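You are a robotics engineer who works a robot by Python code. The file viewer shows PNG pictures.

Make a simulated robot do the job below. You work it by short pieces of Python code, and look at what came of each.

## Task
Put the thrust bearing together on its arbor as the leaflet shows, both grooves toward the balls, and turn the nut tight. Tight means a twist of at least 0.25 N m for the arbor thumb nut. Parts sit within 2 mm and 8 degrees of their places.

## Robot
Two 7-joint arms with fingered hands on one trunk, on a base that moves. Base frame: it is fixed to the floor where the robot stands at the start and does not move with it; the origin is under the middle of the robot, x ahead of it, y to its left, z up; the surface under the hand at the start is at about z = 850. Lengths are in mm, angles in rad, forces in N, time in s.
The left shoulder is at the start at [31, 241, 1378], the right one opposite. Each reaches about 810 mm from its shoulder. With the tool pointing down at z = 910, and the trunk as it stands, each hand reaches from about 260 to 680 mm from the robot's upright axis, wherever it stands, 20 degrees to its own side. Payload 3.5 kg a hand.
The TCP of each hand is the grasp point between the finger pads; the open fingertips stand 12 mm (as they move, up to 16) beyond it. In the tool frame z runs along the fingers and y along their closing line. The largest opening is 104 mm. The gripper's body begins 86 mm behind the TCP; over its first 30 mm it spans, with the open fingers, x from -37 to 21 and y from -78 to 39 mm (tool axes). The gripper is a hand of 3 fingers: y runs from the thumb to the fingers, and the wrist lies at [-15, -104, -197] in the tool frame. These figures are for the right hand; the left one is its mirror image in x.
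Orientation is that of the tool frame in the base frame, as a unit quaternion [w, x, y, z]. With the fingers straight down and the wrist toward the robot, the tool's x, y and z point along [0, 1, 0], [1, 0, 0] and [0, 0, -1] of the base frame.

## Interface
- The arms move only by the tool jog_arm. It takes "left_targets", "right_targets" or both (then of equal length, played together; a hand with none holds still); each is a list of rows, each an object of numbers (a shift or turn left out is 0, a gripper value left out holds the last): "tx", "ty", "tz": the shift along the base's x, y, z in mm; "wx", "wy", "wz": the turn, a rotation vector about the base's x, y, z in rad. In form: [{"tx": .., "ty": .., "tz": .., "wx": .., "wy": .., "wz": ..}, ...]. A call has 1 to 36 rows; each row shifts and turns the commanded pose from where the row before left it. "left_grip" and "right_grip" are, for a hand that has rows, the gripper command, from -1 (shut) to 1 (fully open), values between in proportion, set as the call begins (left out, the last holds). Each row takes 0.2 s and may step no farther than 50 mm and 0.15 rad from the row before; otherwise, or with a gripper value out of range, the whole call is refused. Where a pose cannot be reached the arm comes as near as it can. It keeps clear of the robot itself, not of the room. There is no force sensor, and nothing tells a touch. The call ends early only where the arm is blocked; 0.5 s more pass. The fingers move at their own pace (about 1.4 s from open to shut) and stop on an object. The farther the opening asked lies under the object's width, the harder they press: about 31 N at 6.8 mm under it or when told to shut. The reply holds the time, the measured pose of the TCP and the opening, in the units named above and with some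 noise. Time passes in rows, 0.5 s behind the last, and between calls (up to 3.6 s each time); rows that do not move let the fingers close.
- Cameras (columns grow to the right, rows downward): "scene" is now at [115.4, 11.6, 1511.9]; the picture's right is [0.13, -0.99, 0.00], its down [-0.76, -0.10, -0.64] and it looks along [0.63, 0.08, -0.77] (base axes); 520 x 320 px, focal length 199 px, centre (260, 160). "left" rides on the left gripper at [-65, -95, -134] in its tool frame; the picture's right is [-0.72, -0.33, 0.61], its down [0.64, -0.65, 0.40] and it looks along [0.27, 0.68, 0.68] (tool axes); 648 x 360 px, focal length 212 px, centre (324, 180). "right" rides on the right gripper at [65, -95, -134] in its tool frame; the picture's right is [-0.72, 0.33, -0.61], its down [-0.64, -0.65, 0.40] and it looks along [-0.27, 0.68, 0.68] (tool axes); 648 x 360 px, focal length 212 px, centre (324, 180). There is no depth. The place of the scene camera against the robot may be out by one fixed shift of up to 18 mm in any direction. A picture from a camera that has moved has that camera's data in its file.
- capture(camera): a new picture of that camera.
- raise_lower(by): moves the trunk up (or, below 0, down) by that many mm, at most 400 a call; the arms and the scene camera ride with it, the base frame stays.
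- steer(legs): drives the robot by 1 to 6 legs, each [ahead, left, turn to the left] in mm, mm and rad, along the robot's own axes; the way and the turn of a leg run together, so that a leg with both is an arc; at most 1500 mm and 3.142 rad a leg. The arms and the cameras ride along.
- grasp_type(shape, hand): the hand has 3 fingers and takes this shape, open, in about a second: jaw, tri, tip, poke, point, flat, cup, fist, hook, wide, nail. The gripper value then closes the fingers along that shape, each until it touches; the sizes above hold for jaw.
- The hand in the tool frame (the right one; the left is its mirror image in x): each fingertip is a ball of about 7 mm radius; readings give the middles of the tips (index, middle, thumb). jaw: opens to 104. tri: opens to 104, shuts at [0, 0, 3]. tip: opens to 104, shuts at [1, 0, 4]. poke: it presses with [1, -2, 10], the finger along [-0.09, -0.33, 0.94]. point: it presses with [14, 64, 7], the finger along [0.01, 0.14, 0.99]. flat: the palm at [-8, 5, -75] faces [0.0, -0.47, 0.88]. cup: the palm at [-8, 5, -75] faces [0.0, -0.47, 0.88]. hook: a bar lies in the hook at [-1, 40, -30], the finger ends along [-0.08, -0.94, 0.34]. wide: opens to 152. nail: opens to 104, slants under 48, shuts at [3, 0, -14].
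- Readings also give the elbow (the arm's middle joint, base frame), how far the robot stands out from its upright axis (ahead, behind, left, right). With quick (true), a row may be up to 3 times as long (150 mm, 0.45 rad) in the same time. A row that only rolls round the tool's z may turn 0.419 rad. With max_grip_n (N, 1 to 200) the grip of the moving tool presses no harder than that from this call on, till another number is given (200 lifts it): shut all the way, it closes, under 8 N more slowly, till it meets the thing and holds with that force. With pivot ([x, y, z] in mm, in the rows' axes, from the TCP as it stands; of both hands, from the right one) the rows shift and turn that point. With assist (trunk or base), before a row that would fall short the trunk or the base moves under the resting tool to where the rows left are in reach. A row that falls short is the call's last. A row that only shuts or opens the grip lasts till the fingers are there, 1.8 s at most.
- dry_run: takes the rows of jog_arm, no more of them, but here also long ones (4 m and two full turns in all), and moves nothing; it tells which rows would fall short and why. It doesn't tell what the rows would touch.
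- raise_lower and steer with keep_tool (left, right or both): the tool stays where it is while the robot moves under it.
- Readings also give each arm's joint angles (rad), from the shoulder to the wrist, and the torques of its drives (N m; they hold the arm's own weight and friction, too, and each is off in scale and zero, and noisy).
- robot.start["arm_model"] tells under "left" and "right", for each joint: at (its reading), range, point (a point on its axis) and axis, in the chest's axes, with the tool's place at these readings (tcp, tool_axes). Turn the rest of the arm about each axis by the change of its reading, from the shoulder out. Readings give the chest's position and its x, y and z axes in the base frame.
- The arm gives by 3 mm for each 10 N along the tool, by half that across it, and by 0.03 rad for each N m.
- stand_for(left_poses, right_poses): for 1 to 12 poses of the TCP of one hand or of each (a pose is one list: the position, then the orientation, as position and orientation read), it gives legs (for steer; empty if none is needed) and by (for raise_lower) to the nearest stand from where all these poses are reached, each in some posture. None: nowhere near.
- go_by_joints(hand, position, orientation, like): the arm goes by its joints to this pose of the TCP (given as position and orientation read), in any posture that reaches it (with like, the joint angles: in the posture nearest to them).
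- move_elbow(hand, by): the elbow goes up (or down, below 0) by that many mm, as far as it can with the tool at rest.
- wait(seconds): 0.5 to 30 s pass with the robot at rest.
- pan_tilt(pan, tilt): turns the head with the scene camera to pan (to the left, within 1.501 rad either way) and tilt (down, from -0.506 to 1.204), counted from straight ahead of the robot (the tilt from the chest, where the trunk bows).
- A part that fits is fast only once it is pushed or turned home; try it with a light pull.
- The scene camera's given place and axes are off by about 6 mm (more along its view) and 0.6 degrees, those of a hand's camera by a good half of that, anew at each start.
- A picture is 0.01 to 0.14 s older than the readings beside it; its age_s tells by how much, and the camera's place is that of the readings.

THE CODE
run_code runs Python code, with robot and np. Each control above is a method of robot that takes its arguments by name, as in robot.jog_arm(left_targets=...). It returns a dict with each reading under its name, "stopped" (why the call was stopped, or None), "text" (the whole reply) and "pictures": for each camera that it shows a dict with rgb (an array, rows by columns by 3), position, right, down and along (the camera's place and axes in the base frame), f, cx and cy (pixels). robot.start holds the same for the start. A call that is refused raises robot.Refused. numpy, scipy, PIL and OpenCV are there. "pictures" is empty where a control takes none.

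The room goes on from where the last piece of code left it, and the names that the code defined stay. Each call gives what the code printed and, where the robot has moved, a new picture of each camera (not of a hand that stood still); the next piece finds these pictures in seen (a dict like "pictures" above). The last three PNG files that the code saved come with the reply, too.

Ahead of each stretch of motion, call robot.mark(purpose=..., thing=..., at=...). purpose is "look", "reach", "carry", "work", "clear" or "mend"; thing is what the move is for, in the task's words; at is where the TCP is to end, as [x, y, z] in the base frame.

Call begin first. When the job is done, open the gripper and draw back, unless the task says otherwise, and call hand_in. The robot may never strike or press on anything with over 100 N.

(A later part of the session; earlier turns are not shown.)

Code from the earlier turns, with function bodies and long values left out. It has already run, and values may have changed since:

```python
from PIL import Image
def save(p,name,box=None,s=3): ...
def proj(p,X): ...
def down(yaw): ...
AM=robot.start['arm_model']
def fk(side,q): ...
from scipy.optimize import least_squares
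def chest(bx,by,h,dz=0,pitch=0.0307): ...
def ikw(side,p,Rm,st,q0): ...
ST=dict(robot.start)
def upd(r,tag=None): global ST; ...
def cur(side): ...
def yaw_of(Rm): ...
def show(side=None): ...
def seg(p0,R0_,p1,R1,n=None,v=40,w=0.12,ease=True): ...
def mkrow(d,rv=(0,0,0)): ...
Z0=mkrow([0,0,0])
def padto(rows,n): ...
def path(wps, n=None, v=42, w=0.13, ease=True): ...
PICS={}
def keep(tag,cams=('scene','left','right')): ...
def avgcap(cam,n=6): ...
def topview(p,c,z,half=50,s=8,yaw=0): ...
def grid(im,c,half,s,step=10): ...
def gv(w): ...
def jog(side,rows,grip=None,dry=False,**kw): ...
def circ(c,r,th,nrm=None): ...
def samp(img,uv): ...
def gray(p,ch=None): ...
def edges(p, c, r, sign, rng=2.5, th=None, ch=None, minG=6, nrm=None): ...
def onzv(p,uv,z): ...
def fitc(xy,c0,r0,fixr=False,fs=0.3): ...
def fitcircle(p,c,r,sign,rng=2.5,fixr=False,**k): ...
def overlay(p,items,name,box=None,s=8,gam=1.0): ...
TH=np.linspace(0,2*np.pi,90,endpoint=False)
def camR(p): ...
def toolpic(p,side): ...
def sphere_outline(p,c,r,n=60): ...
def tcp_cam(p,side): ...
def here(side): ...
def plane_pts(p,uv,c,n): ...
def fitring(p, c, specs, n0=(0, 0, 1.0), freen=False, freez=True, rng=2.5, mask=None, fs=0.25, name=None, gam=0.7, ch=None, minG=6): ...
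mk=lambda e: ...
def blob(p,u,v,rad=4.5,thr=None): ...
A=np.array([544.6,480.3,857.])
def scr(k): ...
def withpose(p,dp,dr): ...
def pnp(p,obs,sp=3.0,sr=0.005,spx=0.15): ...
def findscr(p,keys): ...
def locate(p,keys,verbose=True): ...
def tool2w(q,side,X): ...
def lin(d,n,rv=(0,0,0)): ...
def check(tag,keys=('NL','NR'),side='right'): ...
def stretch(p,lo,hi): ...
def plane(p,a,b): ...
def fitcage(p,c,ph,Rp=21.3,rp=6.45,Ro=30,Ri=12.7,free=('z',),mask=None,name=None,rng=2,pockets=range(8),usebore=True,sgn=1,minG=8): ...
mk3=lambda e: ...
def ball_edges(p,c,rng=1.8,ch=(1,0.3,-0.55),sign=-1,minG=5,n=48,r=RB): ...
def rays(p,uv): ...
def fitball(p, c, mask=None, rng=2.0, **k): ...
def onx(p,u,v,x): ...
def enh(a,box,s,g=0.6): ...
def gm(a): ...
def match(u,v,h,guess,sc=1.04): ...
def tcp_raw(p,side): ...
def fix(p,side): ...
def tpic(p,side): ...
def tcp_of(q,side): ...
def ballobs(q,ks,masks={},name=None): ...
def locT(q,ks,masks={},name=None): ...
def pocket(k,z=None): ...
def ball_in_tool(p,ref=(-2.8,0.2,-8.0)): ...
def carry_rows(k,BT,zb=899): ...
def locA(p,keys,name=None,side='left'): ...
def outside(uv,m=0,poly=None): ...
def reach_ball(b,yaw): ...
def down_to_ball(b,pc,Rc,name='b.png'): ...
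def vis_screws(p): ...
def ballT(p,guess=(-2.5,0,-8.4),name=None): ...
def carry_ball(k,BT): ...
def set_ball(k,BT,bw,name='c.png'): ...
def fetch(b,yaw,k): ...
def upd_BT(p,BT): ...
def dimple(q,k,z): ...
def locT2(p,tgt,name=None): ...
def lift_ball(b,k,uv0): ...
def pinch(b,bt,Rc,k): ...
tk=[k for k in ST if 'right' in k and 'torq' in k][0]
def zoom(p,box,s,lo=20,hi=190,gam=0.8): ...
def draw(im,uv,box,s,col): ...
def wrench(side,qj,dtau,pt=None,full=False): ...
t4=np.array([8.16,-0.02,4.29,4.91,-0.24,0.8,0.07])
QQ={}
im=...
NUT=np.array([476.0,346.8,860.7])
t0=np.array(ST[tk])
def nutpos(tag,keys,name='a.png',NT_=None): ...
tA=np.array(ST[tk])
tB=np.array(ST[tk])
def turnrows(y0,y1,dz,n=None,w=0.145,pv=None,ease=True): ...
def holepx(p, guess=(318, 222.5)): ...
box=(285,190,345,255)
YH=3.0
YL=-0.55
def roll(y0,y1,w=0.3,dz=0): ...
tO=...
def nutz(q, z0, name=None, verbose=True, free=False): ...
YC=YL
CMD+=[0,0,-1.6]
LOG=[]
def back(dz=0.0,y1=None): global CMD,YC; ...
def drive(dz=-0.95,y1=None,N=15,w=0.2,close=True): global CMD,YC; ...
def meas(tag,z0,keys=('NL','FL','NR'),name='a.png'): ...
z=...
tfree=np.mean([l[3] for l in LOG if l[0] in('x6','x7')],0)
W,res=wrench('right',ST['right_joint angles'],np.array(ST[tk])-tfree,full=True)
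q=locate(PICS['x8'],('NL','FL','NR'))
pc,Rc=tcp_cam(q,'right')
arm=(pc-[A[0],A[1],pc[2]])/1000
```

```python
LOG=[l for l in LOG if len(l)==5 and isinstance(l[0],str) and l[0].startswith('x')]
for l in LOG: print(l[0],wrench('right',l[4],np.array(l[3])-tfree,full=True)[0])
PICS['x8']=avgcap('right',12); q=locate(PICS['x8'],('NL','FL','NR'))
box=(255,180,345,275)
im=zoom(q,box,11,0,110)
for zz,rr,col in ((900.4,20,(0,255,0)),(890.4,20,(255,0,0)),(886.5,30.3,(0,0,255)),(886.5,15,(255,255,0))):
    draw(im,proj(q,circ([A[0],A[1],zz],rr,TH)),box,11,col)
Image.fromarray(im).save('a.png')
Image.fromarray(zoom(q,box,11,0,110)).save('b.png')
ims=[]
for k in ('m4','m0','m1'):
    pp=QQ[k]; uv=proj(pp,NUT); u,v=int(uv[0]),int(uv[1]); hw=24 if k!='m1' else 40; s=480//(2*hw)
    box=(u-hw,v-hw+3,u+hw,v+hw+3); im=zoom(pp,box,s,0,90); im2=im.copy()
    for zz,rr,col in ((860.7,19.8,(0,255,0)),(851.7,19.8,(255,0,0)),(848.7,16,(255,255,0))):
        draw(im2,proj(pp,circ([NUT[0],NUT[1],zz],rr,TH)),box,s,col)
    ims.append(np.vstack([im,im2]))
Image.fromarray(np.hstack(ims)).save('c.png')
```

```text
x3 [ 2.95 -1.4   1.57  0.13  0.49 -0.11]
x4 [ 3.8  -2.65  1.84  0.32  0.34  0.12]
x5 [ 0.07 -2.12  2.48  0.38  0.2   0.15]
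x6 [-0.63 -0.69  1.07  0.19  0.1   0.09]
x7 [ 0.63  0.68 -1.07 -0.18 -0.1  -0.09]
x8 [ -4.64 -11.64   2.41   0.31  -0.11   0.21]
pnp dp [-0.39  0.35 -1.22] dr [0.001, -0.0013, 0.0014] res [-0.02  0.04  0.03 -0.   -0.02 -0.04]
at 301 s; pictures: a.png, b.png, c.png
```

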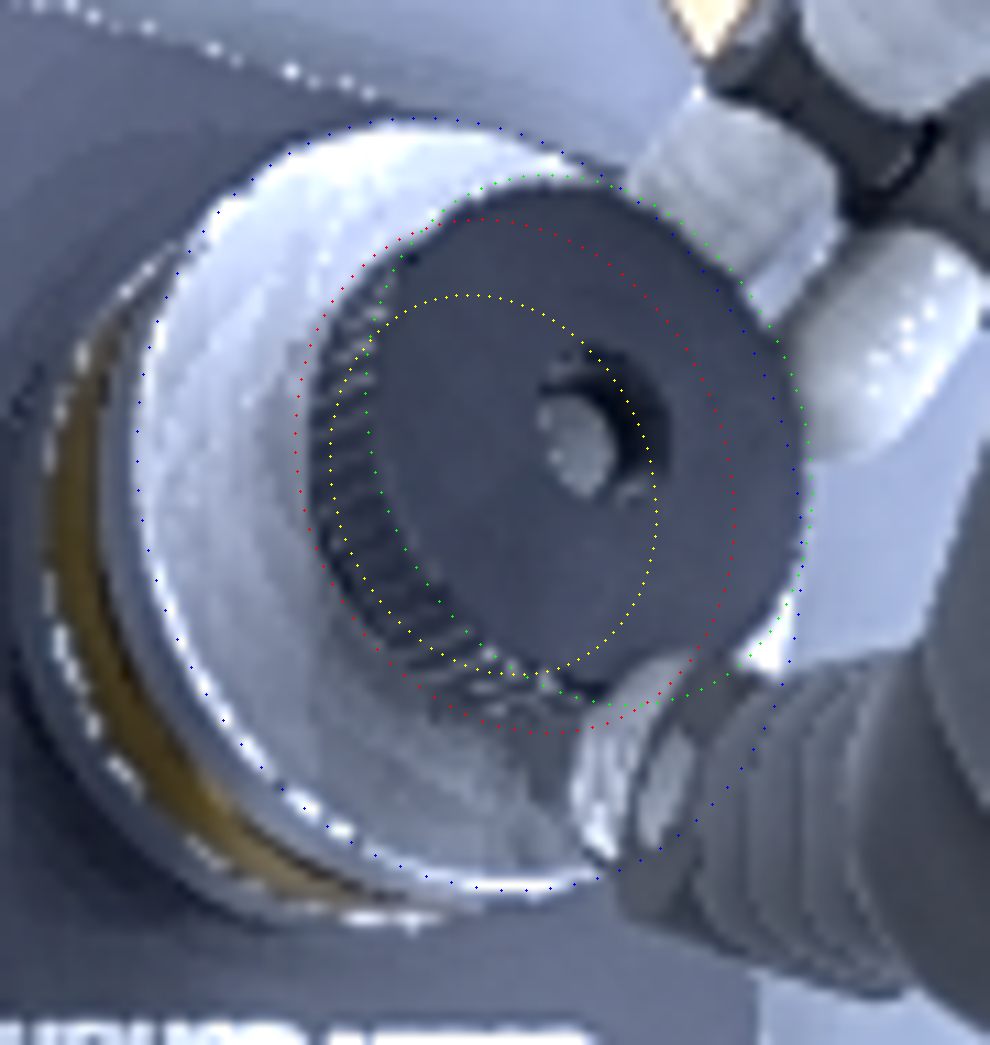

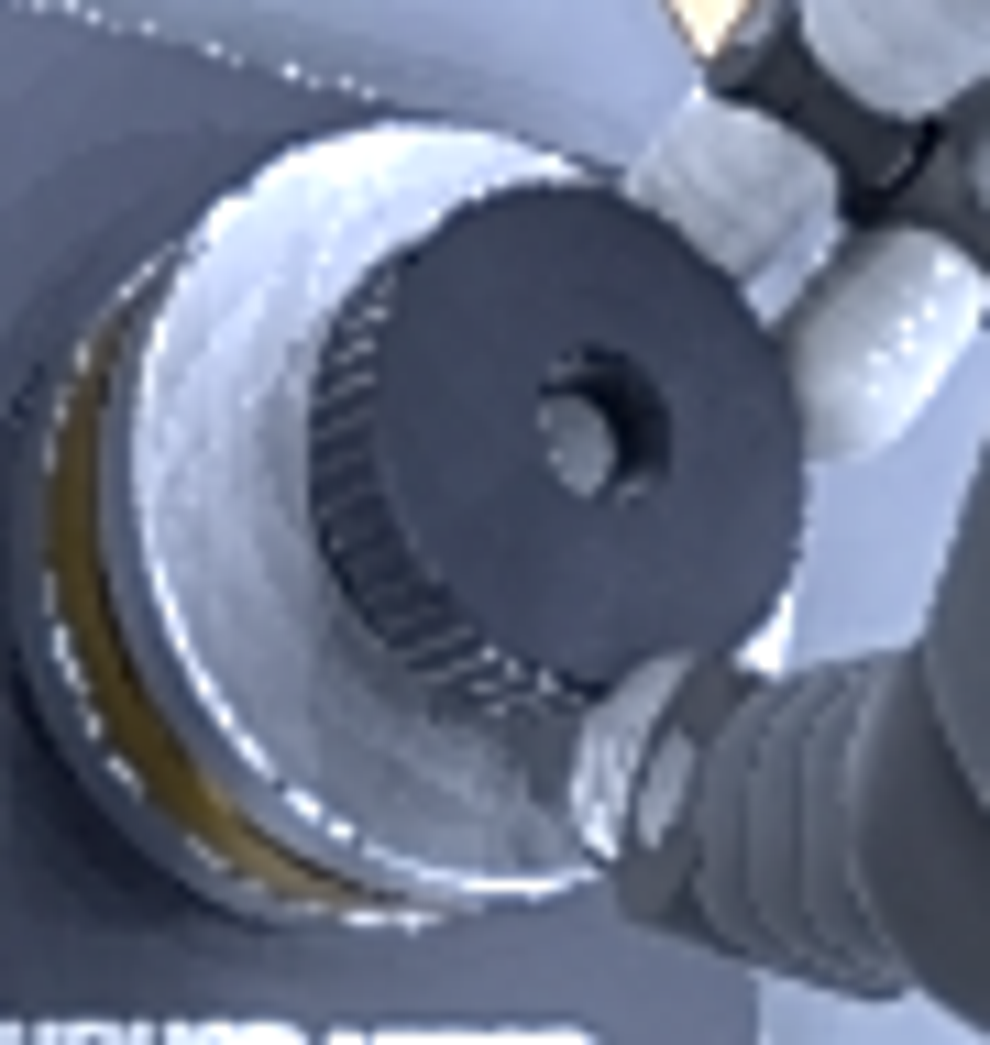

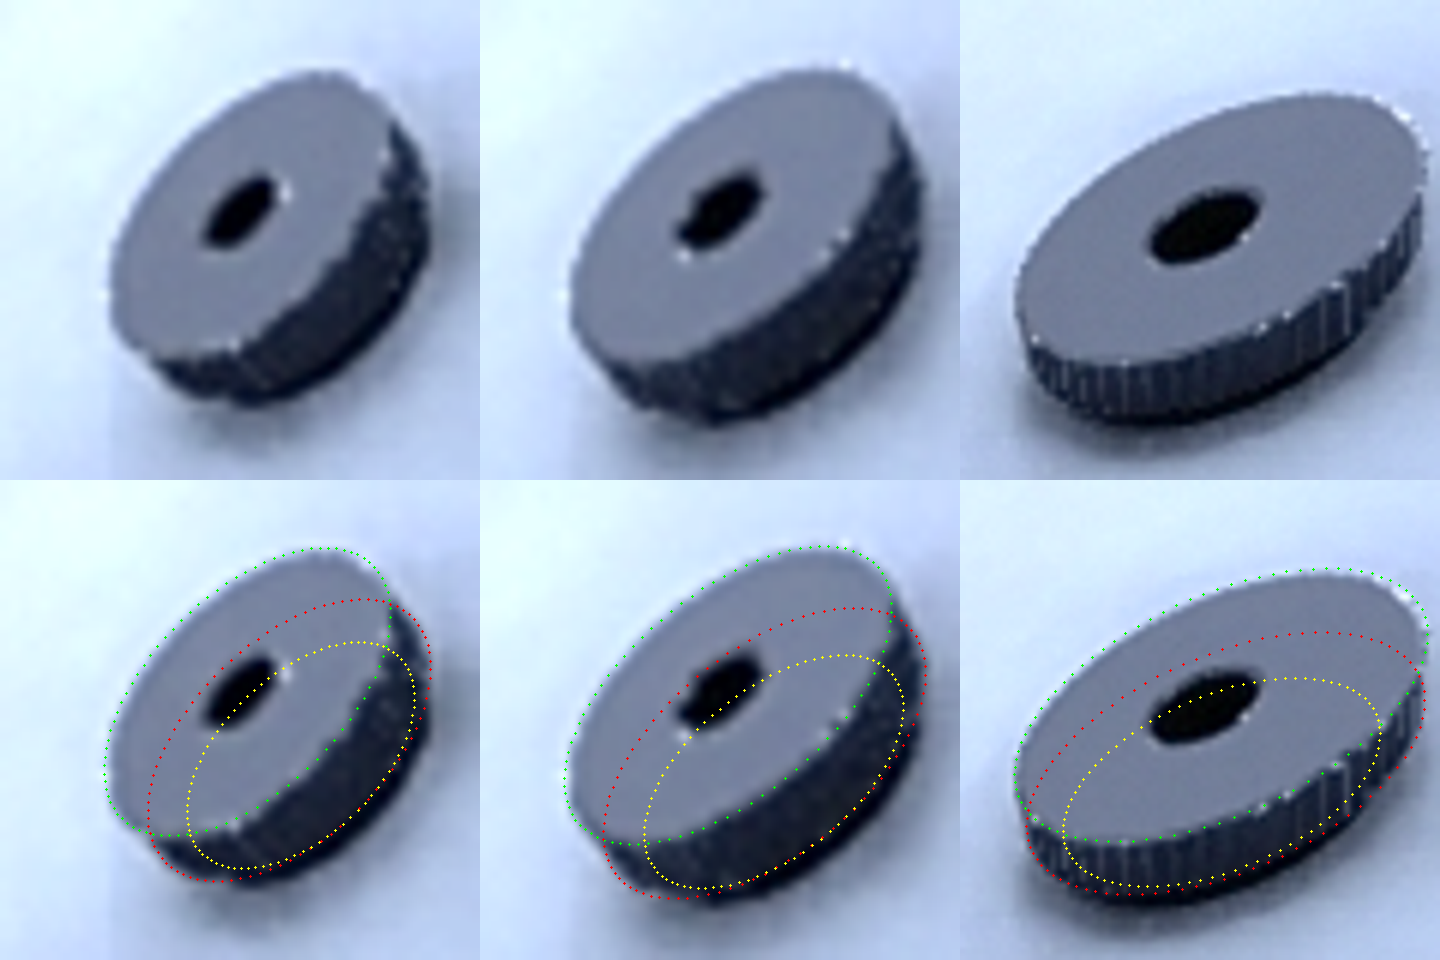

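```python
qs={'w4':locate(PICS['w4'],('NR','FR','FL')),'x1':locate(PICS['x1'],('NR','FR','FL')),'x2':locate(PICS['x2'],('NL','FL','NR')),'v7':locate(PICS['v7'],('NL','NR','FL'))}
ims=[]
# plate corners
ex=scr('FL')-scr('NL'); ex/=np.linalg.norm(ex); ey=scr('NL')-scr('NR'); ey/=np.linalg.norm(ey)
for k,(sx,sy) in (('x1',(1,-1)),('w4',(1,-1)),('x2',(-1,1))):
    pp=qs[k]; C=A+49*sx*ex+49*sy*ey; uv=proj(pp,C); u,v=int(uv[0]),int(uv[1]); box=(u-18,v-22,u+22,v+18)
    im=zoom(pp,box,12,0,100); im2=im.copy()
    for zz,col in ((857,(0,255,0)),(856,(0,255,255)),(849,(255,0,0)),(846,(255,255,0))):
        C2=C.copy(); C2[2]=zz
        pts=[C2-sx*ex*t for t in range(0,30)]+[C2-sy*ey*t for t in range(0,30)]
        draw(im2,proj(pp,np.array(pts)),box,12,col)
    ims.append(np.vstack([im,im2]))
Image.fromarray(np.hstack(ims)).save('a.png')
save(qs['w4'],'b.png',s=2); save(qs['x1'],'c.png',s=2)
```

```text
pnp dp [ 1.98 -0.81 -1.15] dr [-0.0022, 0.0004, -0.0] res [ 0.02 -0.02  0.01  0.03 -0.03 -0.01]
pnp dp [ 0.89 -0.46 -2.13] dr [0.0008, -0.0044, 0.0004] res [-0.06  0.03  0.02 -0.05  0.03  0.03]
pnp dp [ 0.37  1.43 -0.73] dr [0.0005, -0.0013, 0.0026] res [-0.03  0.04  0.03  0.   -0.   -0.06]
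pnp dp [ -2.67 -10.42  -5.18] dr [0.0388, -0.0268, 0.0446] res [ 1.66  1.12 -0.86  0.47 -0.76 -2.1 ]
at 301 s; pictures: a.png, b.png, c.png
```

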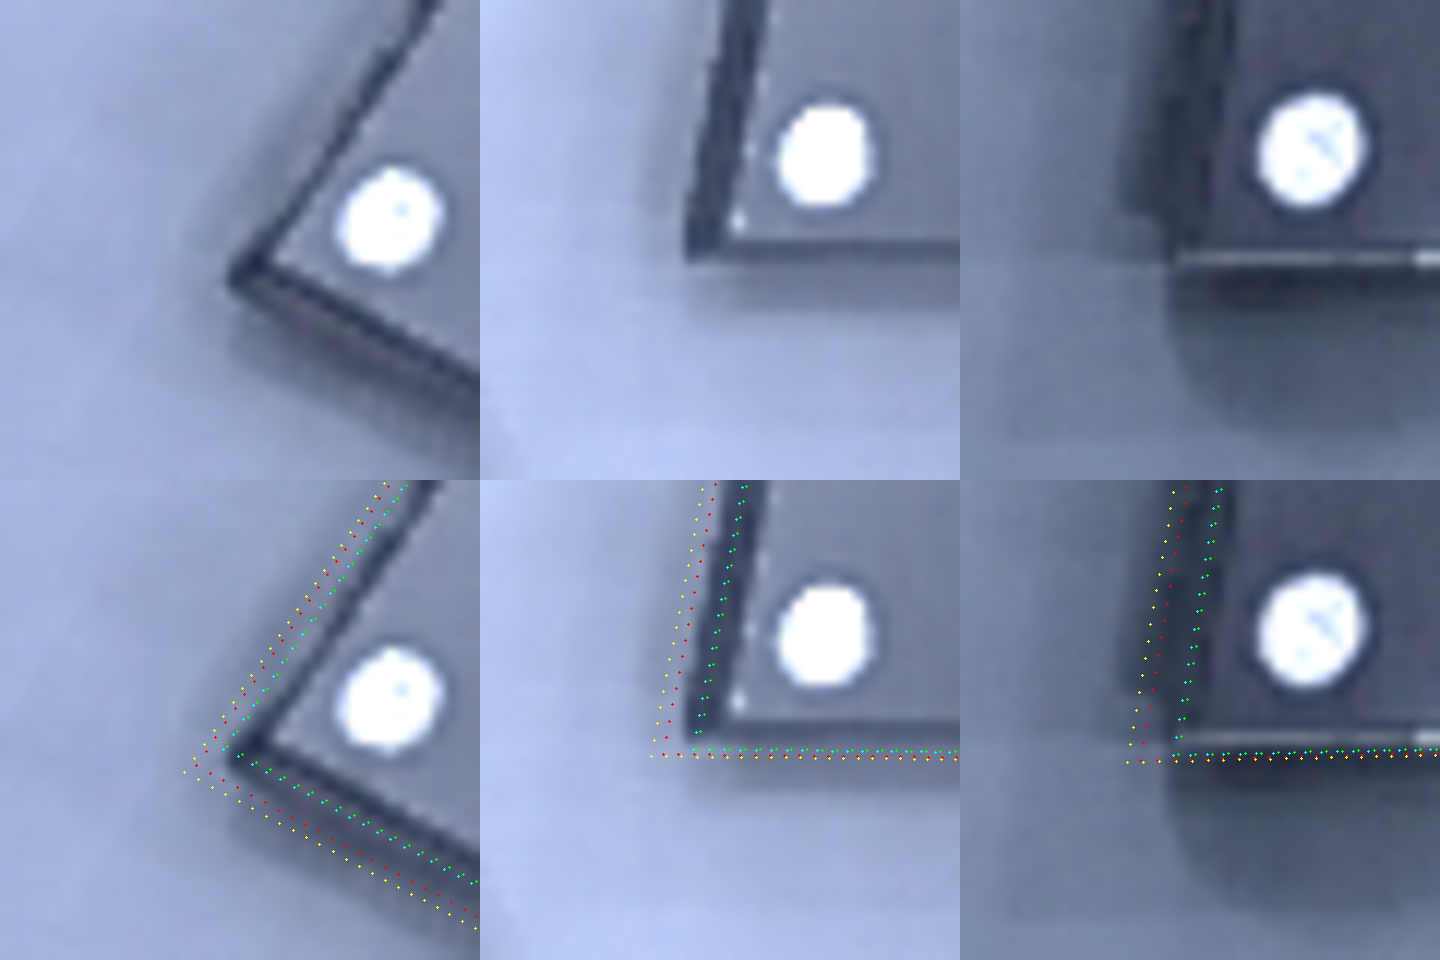

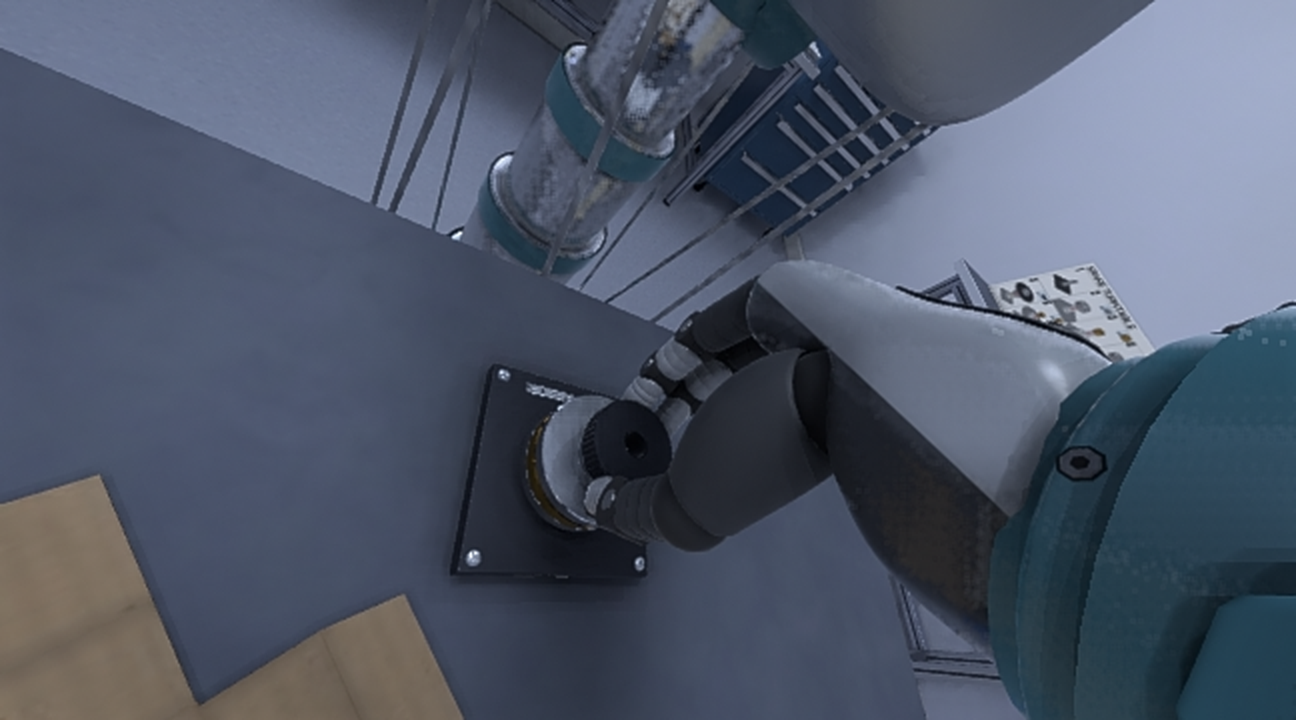

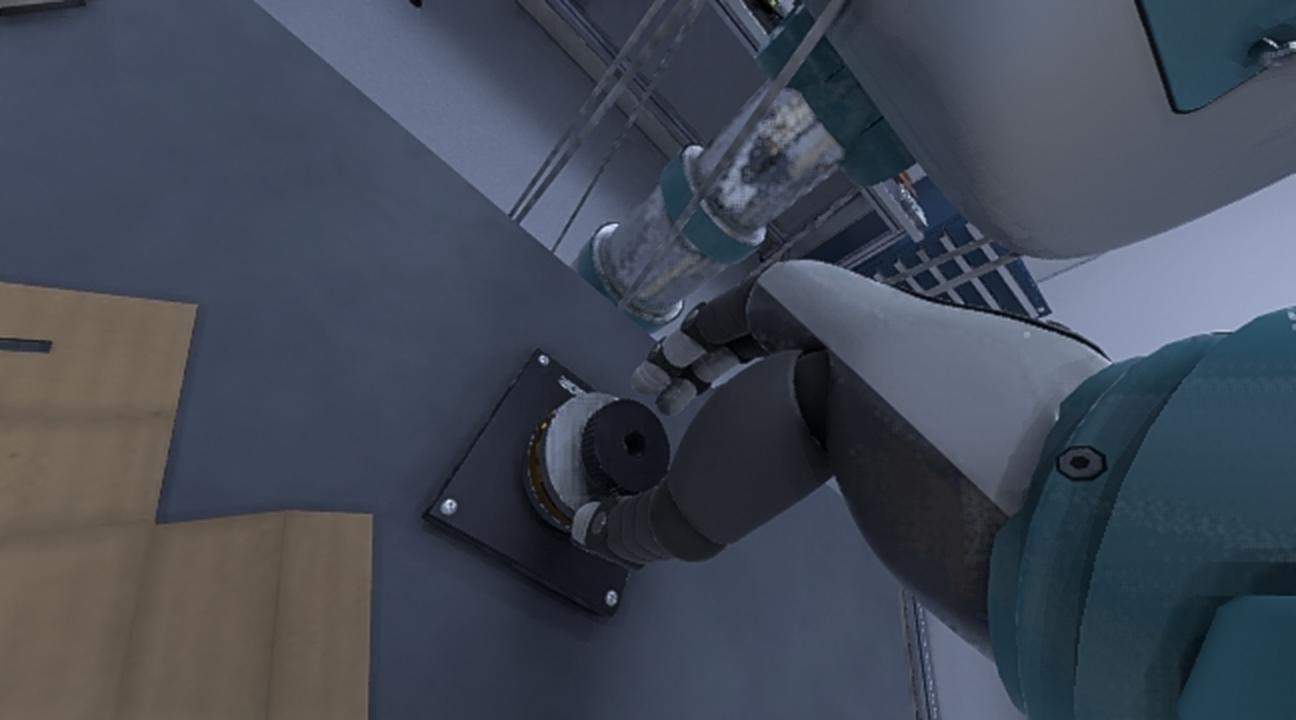

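```python
p_,Rm,pts,axs=fk('right',ST['right_joint angles'])
for i in (4,5,6):
    a=Rm.T@axs[i]; o=Rm.T@(pts[i]-p_); print('j',i+1,'axis',np.round(a,3),'point',o,'lever per N (m)',np.round(np.cross(a,-o)/1000,4).tolist())
# collar's lower edge on the table
E=[]
for k in ('m4','m0','m1','f2'):
    pp=QQ[k]; d=pp['position'][:2]-NUT[:2]; a0=np.arctan2(d[1],d[0]); el=np.degrees(np.arctan2(pp['position'][2]-850,np.linalg.norm(d)))
    e=edges(pp,[NUT[0],NUT[1],847.5],17,1,2.0,th=a0+np.linspace(-0.55,0.55,25),minG=4); E.append((pp,e))
    print(k,'elev',round(el),[ (zz,round(float(np.median(np.linalg.norm(onzv(pp,e,zz)[:,:2]-NUT[:2],axis=1))),1)) for zz in (846,847,848,849,850)])
for k in ('m6','k6'):
    pp=QQ[k]; d=NUT[:2]-pp['position'][:2]; a0=np.arctan2(d[1],d[0])
    e=edges(pp,[NUT[0],NUT[1],850],5.2,-1,2.5,th=a0+np.linspace(-0.9,0.9,25),minG=3)
    def f(a): return np.linalg.norm(onzv(pp,e,a[0])[:,:2]-NUT[:2],axis=1)-a[1]
    s=least_squares(f,[850,5.2],loss='soft_l1',f_scale=0.1); print(k,s.x,len(e),[ (zz,round(float(np.median(np.linalg.norm(onzv(pp,e,zz)[:,:2]-NUT[:2],axis=1))),2)) for zz in (846,847,848,849,850)])
    print(fitcircle(pp,NUT,5.5,1)[:3])
```

```text
j 5 axis [ 0.97 -0.18 -0.13] point [-199.61  -69.81 -172.89] lever per N (m) [-0.0226, -0.1942, 0.1045]
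j 6 axis [ 0.07  0.8  -0.6 ] point [ -15.08 -104.42 -197.27] lever per N (m) [0.2198, -0.0229, -0.0047]
j 7 axis [0.  0.6 0.8] point [ -15.06  -71.35 -153.34] lever per N (m) [0.0353, 0.012, -0.0091]
m4 elev 36 [(846, 16.5), (847, 17.7), (848, 18.9), (849, 20.1), (850, 21.3)]
m0 elev 35 [(846, 16.5), (847, 17.7), (848, 18.9), (849, 20.2), (850, 21.4)]
m1 elev 42 [(846, 17.2), (847, 18.0), (848, 19.0), (849, 20.0), (850, 20.9)]
f2 elev 47 [(846, 16.9), (847, 17.7), (848, 18.5), (849, 19.3), (850, 20.0)]
m6 [847.75   5.  ] 25 [(846, 5.56), (847, 5.23), (848, 4.91), (849, 4.61), (850, 4.27)]
(array([476.1 , 346.88, 860.7 ]), np.float64(6.097474769537469), np.float64(0.03767992619742655))
k6 [847.56   4.96] 25 [(846, 5.45), (847, 5.13), (848, 4.82), (849, 4.53), (850, 4.25)]
(array([476.12, 347.01, 860.7 ]), np.float64(6.058176100462857), np.float64(0.04248608659701558))
at 301 s; pictures: none, as the robot has not moved
```

```python
robot.mark(purpose="work",thing="regrip the thumb nut to tighten it",at=[541,480,902.5])
Y0=1.55
PVT=np.array([-2.5,0,0])
sh=-(down(Y0)@PVT); sh[2]=902.3-CMD[2]
rr=roll(YC,Y0); n=len(rr)
for w_ in rr: w_['tx']+=sh[0]/n; w_['ty']+=sh[1]/n; w_['tz']+=sh[2]/n
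r=jog('right',[Z0,Z0,Z0]+rr,grip=gv(50)); YC=Y0; CMD+=sh; print(r['stopped'])
show('right'); print(ST[tk],ST['right_fingertips'])
p=robot.capture(camera='right')['pictures']['right']
print({k:np.round(proj(p,scr(k))) for k in('NL','FL','FR','NR')})
save(p,'b.png',box=(210,150,400,330),s=5)
```

```text
None
right [541.3 478.8 905.2] yaw 1.545 z [0.004, -0.002, -1.0] w 50.5 q [1.246, 0.438, -2.053, 1.648, 1.457, -0.384, -0.473] el [474.1, 158.1, 1264.5]
t 304.7 base [209.4, 525.5, -0.085] chest [222.3, 528.0, 1377.2]
[12.17, 0.03, 5.58, 1.39, 0.12, 0.48, 0.06] [[5.6, 33.2, 4.3], [-11.3, 32.7, 3.7], [0.5, -33.4, 3.4]]
{'NL': array([282., 182.]), 'FL': array([335., 230.]), 'FR': array([304., 304.]), 'NR': array([228., 247.])}
at 305 s; pictures: scene, right, b.png
```

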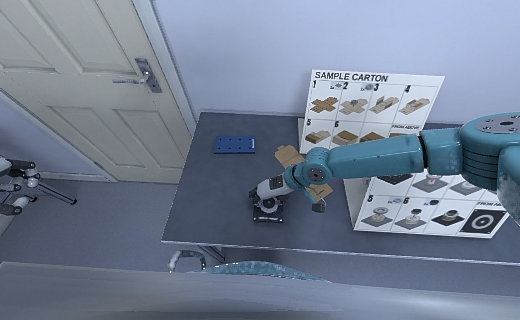

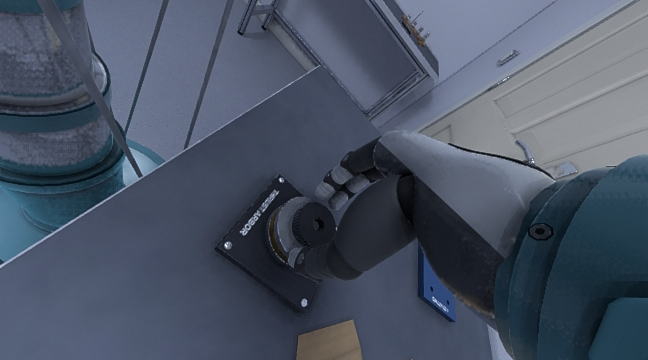

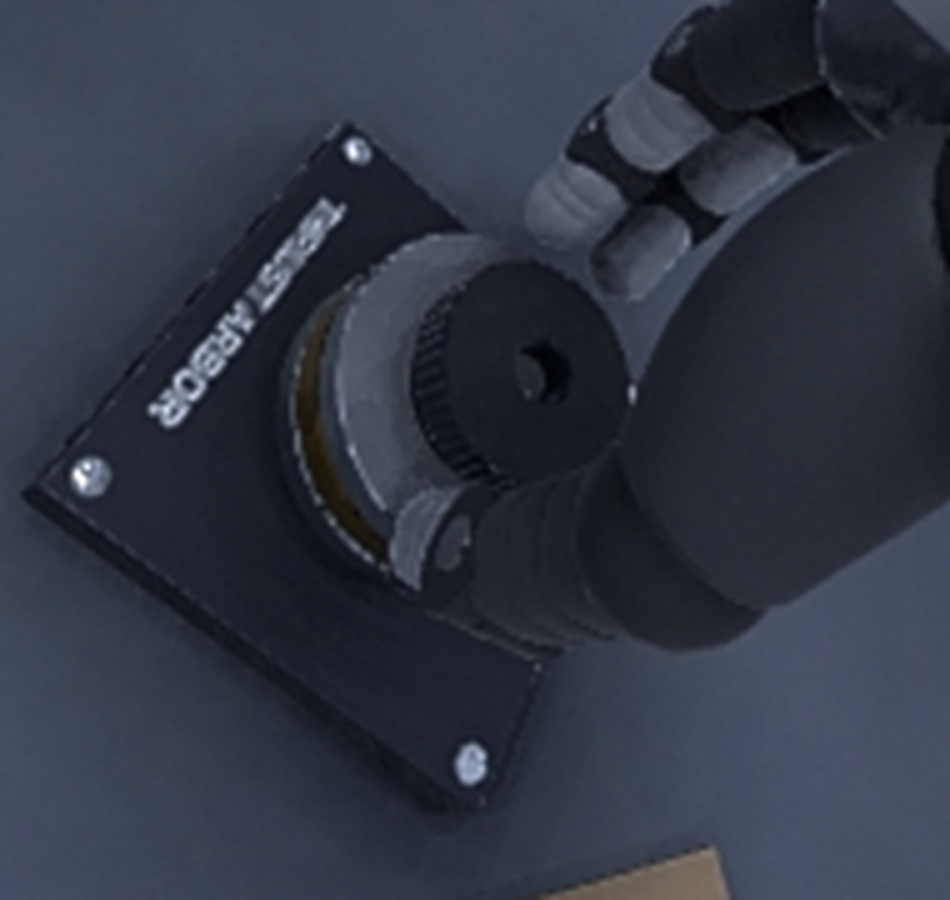

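```python
KS=('NL','NR','FR')
z=meas('y0',900.2,KS)
T0=[np.array(ST[tk])]
for i in range(2):
    upd(robot.wait(seconds=0.5)); T0.append(np.array(ST[tk]))
print(np.array(T0)); show('right')
q=locate(PICS['y0'],KS); pc,Rc=tcp_cam(q,'right'); print('nut in tool',Rc.T@(np.array([A[0],A[1],z+0.5])-pc))
```

```text
nut top z 900.19 side 0.07 res 0.17 n 50
y0 tcp [541.59 478.92 905.29] cmd [541.1  479.95 902.3 ] yaw 1.5442 1.5448 w 50.5 tau [12.17, 0.03, 5.58, 1.39, 0.12, 0.48, 0.06] q [1.246, 0.438, -2.053, 1.648, 1.457, -0.384, -0.473]
[[12.17  0.03  5.58  1.39  0.12  0.48  0.06]
 [11.81  0.15  5.22  1.52  0.04  0.52  0.1 ]
 [11.94  0.46  5.67  1.77  0.03  0.54  0.07]]
right [541.4 479.3 905.2] yaw 1.543 z [0.004, -0.002, -1.0] w 50.5 q [1.246, 0.436, -2.051, 1.648, 1.456, -0.387, -0.471] el [471.9, 159.1, 1262.1]
t 305.7 base [209.4, 525.5, -0.085] chest [222.6, 528.3, 1377.2]
pnp dp [ 1.74 -0.95 -1.25] dr [0.0007, 0.002, 0.0005] res [-0.02 -0.06  0.06  0.03 -0.05  0.02]
nut in tool [-2.94  1.48  4.61]
at 306 s; pictures: scene, a.png
```

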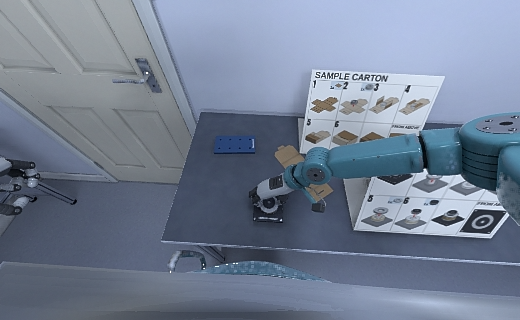

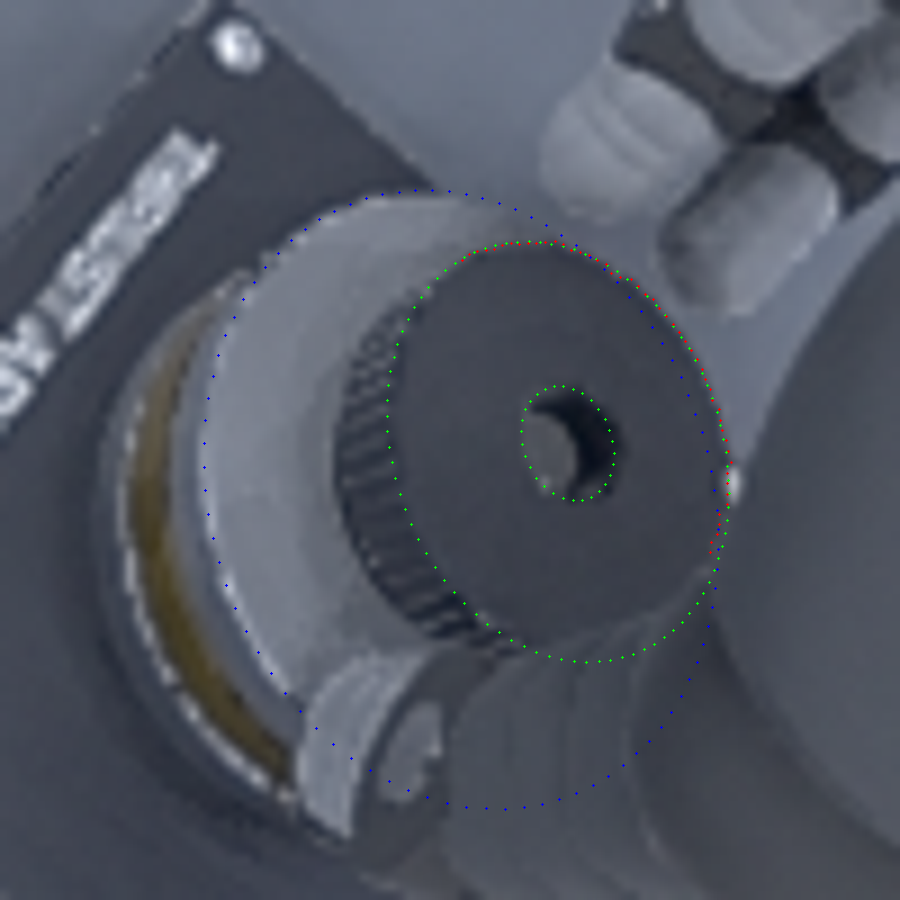

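```python
robot.mark(purpose="work",thing="tighten the thumb nut",at=[541.5,479.5,902.5])
r=jog('right',[mkrow([0.2,0.5,-2.7],[0,0,-0.03])]); YC-=0.03
TB=[np.array(ST[tk])]; print(TB[0]); show('right')
r=jog('right',[Z0]*5,grip=-1,max_grip_n=200)
def twist(t,qj,base):
    # force and twist from the drives' torques; tilting moments at the fingertips taken as small
    p_,Rm,pts,axs=fk('right',qj)
    J=np.hstack([np.array([np.cross(a,p_-o) for a,o in zip(axs,pts)])/1000@Rm,axs@Rm])
    sg=np.array([.6,.6,.5,.4,.12,.1,.035]); d=np.array(t)-base
    Am=np.vstack([J/sg[:,None],[0,0,0,1/0.08,0,0],[0.005/0.05,0,0,0,-1/0.05,0]]); b=np.r_[-d/sg,0,0]
    x=np.linalg.lstsq(Am,b,rcond=None)[0]; cov=np.linalg.inv(Am.T@Am)
    return x,np.sqrt(cov[5,5])
BASE=np.mean(T0+TB,0); print(BASE)
def report(tag):
    PICS[tag]=avgcap('right',4); q=locate(PICS[tag],KS,verbose=False); pc,Rc=tcp_cam(q,'right')
    c=Rc.T@(np.array([A[0],A[1],900.6])-pc)
    x,s=twist(ST[tk],ST['right_joint angles'],BASE)
    Mn=x[5]+(-c[0]*x[1]+(c[1]-0.9)*x[0])/1000
    print(tag,'yaw %.3f cmd %.3f'%(yaw_of(Rc),YC),'nut in tool',c,'F',x[:3],'twist %.2f +- %.2f'%(-Mn,s),'tau',ST[tk],'tips',ST['right_fingertips'],'w',ST['right_grip_width'])
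    return -Mn,x,c
report('y1'); save(PICS['y1'],'a.png',box=(265,180,355,280),s=9)
```

```text
[12.22  0.16  5.11  1.5   0.09  0.6   0.06]
right [540.  481.  903.4] yaw 1.517 z [0.004, -0.002, -1.0] w 50.5 q [1.248, 0.429, -2.07, 1.644, 1.41, -0.363, -0.401] el [474.9, 162.5, 1263.7]
t 306.4 base [209.4, 525.5, -0.085] chest [223.3, 528.2, 1375.9]
[12.04  0.2   5.39  1.54  0.07  0.54  0.07]
y1 yaw 1.517 cmd 1.520 nut in tool [-3.    0.67  1.9 ] F [ 1.35 -1.01  0.18] twist 0.00 +- 0.06 tau [13.05, -0.35, 5.91, 1.3, -0.08, 0.84, 0.04] tips [[5.1, 21.7, 4.0], [-11.9, 22.3, 4.6], [1.1, -23.8, 3.7]] w 28.7
at 308 s; pictures: scene, right, a.png
```

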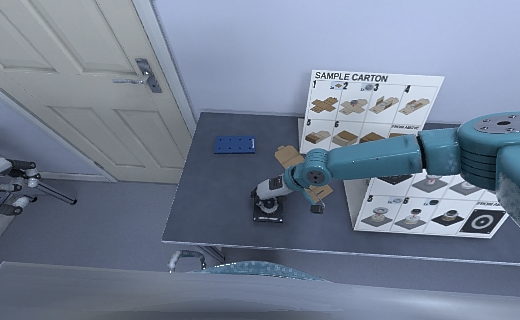

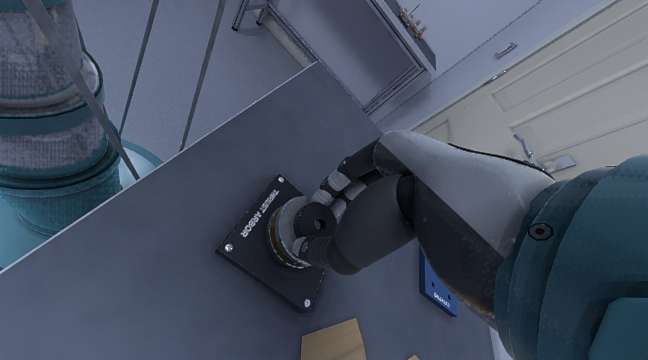

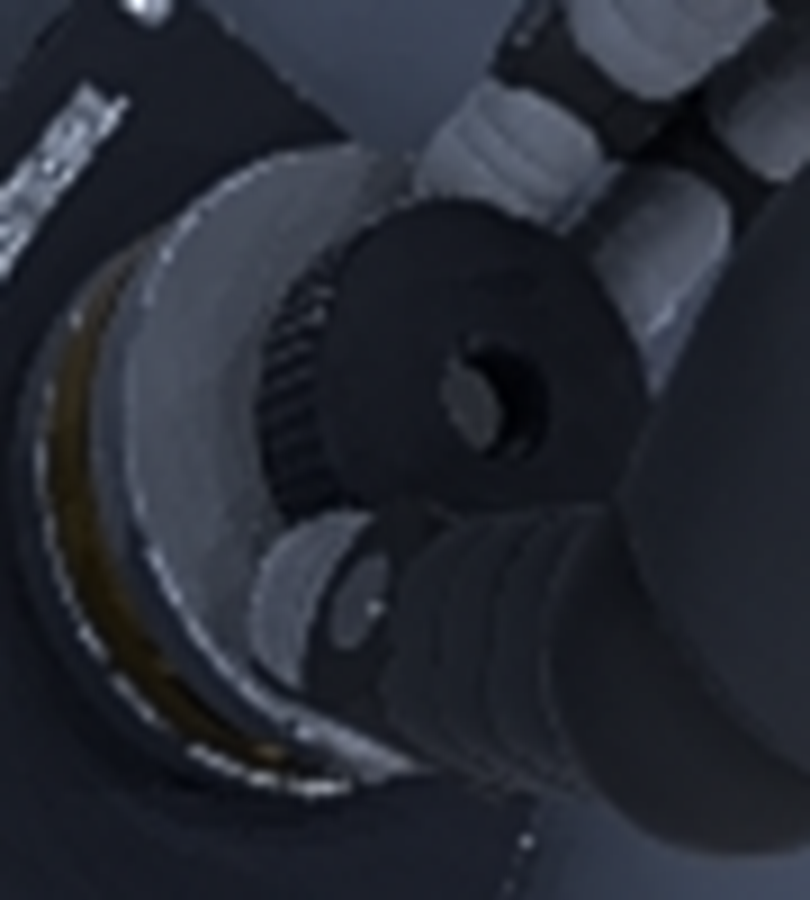

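```python
NL_=[([0.487,0.501,-1.23,1.827,0.412,-0.892,0.302],t4),([1.037,0.185,-1.581,1.168,1.738,-1.358,-1.803],tA),([1.023,0.18,-1.58,1.148,1.742,-1.354,-1.82],tB),
([1.084,0.024,-1.695,0.969,1.768,-1.515,-2.168],tO),([1.15,0.002,-1.855,0.956,1.916,-1.428,-2.19],[13.86,-1.41,4.08,0.56,0.25,-0.41,0.06]),([1.154,0.003,-1.862,0.958,1.925,-1.421,-2.196],[13.72,-1.53,3.9,1.07,0.28,-0.31,0.08]),
([1.15,0.003,-1.854,0.953,1.922,-1.428,-2.196],[13.16,-1.76,4.08,1.43,0.24,-0.28,0.05]),([0.332,0.977,-1.203,2.073,0.45,-0.644,0.286],t0)]+[([1.246,0.437,-2.052,1.648,1.456,-0.385,-0.472],t) for t in T0]+[([1.248,0.429,-2.07,1.644,1.41,-0.363,-0.401],TB[0])]
def gbasis(qj):
    p_,Rm,pts,axs=fk('right',qj); up=np.array([0,0,1.])
    def col(P,n): return np.array([np.cross(a,P-o)@up/1000 if i<n else 0 for i,(a,o) in enumerate(zip(axs,pts))])
    h=col(p_,7)
    return np.stack([h,col(p_+Rm[:,0]*100,7)-h,col(p_+Rm[:,1]*100,7)-h,col(p_-Rm[:,2]*100,7)-h,col(pts[5],5),col(pts[3],3)],1)
sg=np.array([.6,.6,.5,.4,.12,.1,.035])
Am=np.vstack([np.hstack([gbasis(a),np.eye(7)])/sg[:,None] for a,t in NL_]+[np.hstack([np.zeros((7,6)),np.diag(1/sg)]),np.diag([0,0,0,.1,0,0]+[0]*7)])
b=np.concatenate([np.array(t)/sg for a,t in NL_]+[np.zeros(7),np.zeros(13)])
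GP=np.linalg.lstsq(Am,b,rcond=None)[0]; print(GP)
grav=lambda qj: gbasis(qj)@GP[:6]+GP[6:]
print(np.std([np.array(t)-grav(a) for a,t in NL_],0))
for l in LOG[:6]: print(l[0],twist(l[3],l[4],grav(l[4]))[0])
B0=BASE.copy()-grav([1.247,0.433,-2.06,1.646,1.44,-0.378,-0.45]); print(B0)
def tstep(d,shx=0.0,tag='y'):
    global YC,BASE
    rows=turnrows(YC,YC-d,0,w=0.06,pv=PVT); YC-=d
    for w_ in rows:
        s=down(YC)[:,0]*shx/len(rows); w_['tx']+=s[0]; w_['ty']+=s[1]
    r=jog('right',rows); assert r['stopped'] is None
    BASE=grav(ST['right_joint angles'])+B0
    return report(tag)
for i in range(2):
    M,x,c=tstep(0.1,tag='y%d'%(2+i))
    if M>0.5 or abs(x[0])>25: break
Image.fromarray(np.hstack([zoom(PICS[k],(275,190,345,270),7,0,110) for k in('y1','y2','y3') if k in PICS])).save('a.png')
```

```text
[ 5.17  0.41  0.6  -0.01 13.74 23.07 -0.04  0.41 -0.16  0.01 -0.11  0.03 -0.  ]
[0.28 0.28 0.23 0.31 0.04 0.08 0.02]
x3 [-2.41 -0.88 -0.98 -0.   -0.01 -0.04]
x4 [-1.91  1.02 -0.78  0.   -0.01 -0.11]
x5 [-2.95 -1.62 -1.22  0.01 -0.02 -0.08]
x6 [-2.72 -2.21 -0.07  0.   -0.02 -0.08]
x7 [-2.11 -0.74  1.28 -0.02 -0.01 -0.04]
x8 [-12.94   0.81  -1.13  -0.01  -0.06  -0.06]
[-0.15 -0.07  0.07 -0.23  0.01 -0.    0.01]
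y2 yaw 1.419 cmd 1.420 nut in tool [-3.83  0.61  1.73] F [2.09 0.33 2.7 ] twist 0.07 +- 0.06 tau [13.26, 1.24, 6.69, 1.48, -0.22, 0.93, 0.07] tips [[5.9, 20.8, 3.8], [-11.9, 23.0, 4.3], [-1.4, -24.7, 3.2]] w 28.0
y3 yaw 1.321 cmd 1.320 nut in tool [-4.22  0.85  1.76] F [ 3.   -1.71  0.47] twist 0.10 +- 0.06 tau [13.22, 0.33, 6.8, 1.18, -0.31, 0.98, 0.06] tips [[6.9, 21.5, 4.4], [-11.9, 23.0, 4.3], [-4.0, -23.9, 2.2]] w 27.6
at 310 s; pictures: scene, right, a.png
```

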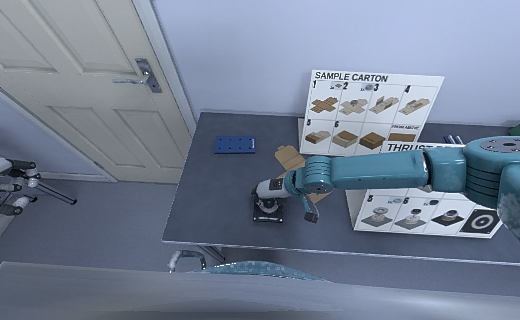

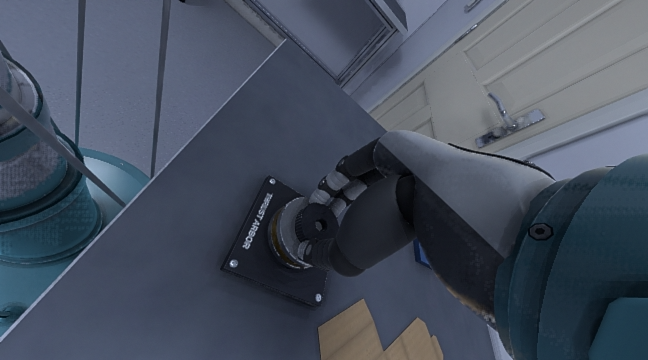

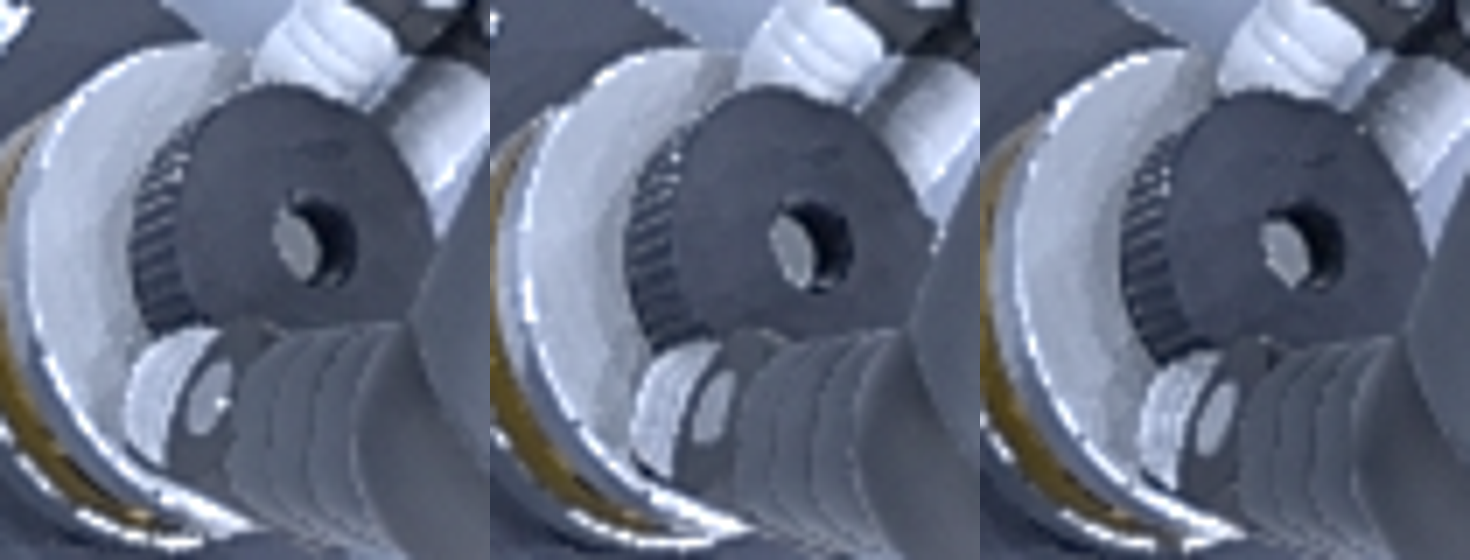

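```python
def pstep(shx,d,tag):
    global YC,BASE
    n=2; rows=turnrows(YC,YC-d,0,n=n,pv=PVT); YC-=d
    for w_ in rows:
        s=down(YC)[:,0]*shx/n; w_['tx']+=s[0]; w_['ty']+=s[1]
    r=jog('right',rows); assert r['stopped'] is None
    BASE=grav(ST['right_joint angles'])+B0
    return report(tag)
for i in range(2):
    M,x,c=pstep(-3.0,0.02,'y%d'%(4+i))
    if M>0.45 or abs(x[0])>25: break
Image.fromarray(np.hstack([zoom(PICS[k],(275,190,345,270),7,0,110) for k in('y3','y4','y5') if k in PICS])).save('a.png')
```

```text
y4 yaw 1.301 cmd 1.300 nut in tool [-2.57  0.6   1.87] F [ 4.68 -1.55  0.45] twist 0.18 +- 0.06 tau [14.17, 0.96, 7.06, 0.4, -0.5, 0.91, 0.06] tips [[7.4, 20.5, 4.0], [-12.3, 22.9, 3.8], [-1.6, -24.3, 3.2]] w 26.1
y5 yaw 1.288 cmd 1.280 nut in tool [-1.56  0.65  2.16] F [ 8.64 -0.72  0.08] twist 0.35 +- 0.06 tau [15.87, 2.72, 7.75, -1.51, -0.97, 0.6, 0.03] tips [[7.4, 20.5, 4.0], [-12.3, 22.9, 3.8], [-1.0, -24.9, 3.1]] w 26.2
at 312 s; pictures: scene, a.png
```

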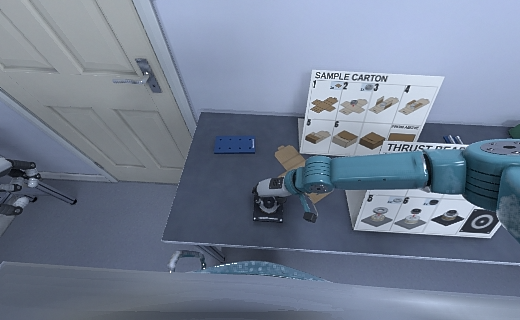

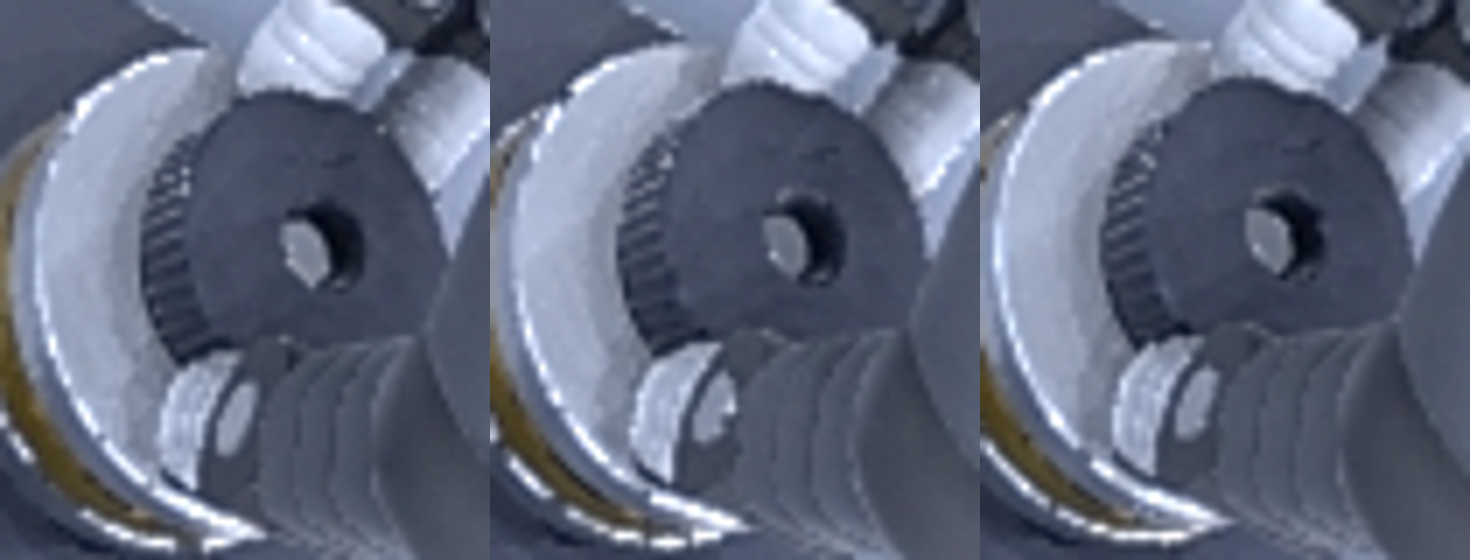

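```python
for i in range(2):
    M,x,c=pstep(-2.5,0.03,'y%d'%(6+i))
    if M>0.52 or abs(x[0])>20 or c[0]>3: break
Image.fromarray(np.hstack([zoom(PICS[k],(275,190,345,270),7,0,110) for k in('y5','y6','y7') if k in PICS])).save('a.png')
```

```text
y6 yaw 1.261 cmd 1.250 nut in tool [-0.13  0.05  2.26] F [10.15 -0.78 -0.04] twist 0.37 +- 0.06 tau [15.82, 3.31, 8.77, -1.95, -1.26, 0.43, -0.02] tips [[4.9, 21.9, 3.6], [-12.0, 20.6, 3.9], [1.9, -24.7, 2.6]] w 26.6
y7 yaw 1.233 cmd 1.220 nut in tool [ 1.29 -0.11  2.06] F [12.15 -2.66 -1.2 ] twist 0.36 +- 0.06 tau [16.68, 3.59, 9.17, -2.52, -1.63, 0.54, -0.09] tips [[4.9, 21.9, 3.6], [-10.7, 19.7, 2.8], [4.1, -24.8, 3.1]] w 26.9
at 313 s; pictures: scene, right, a.png
```

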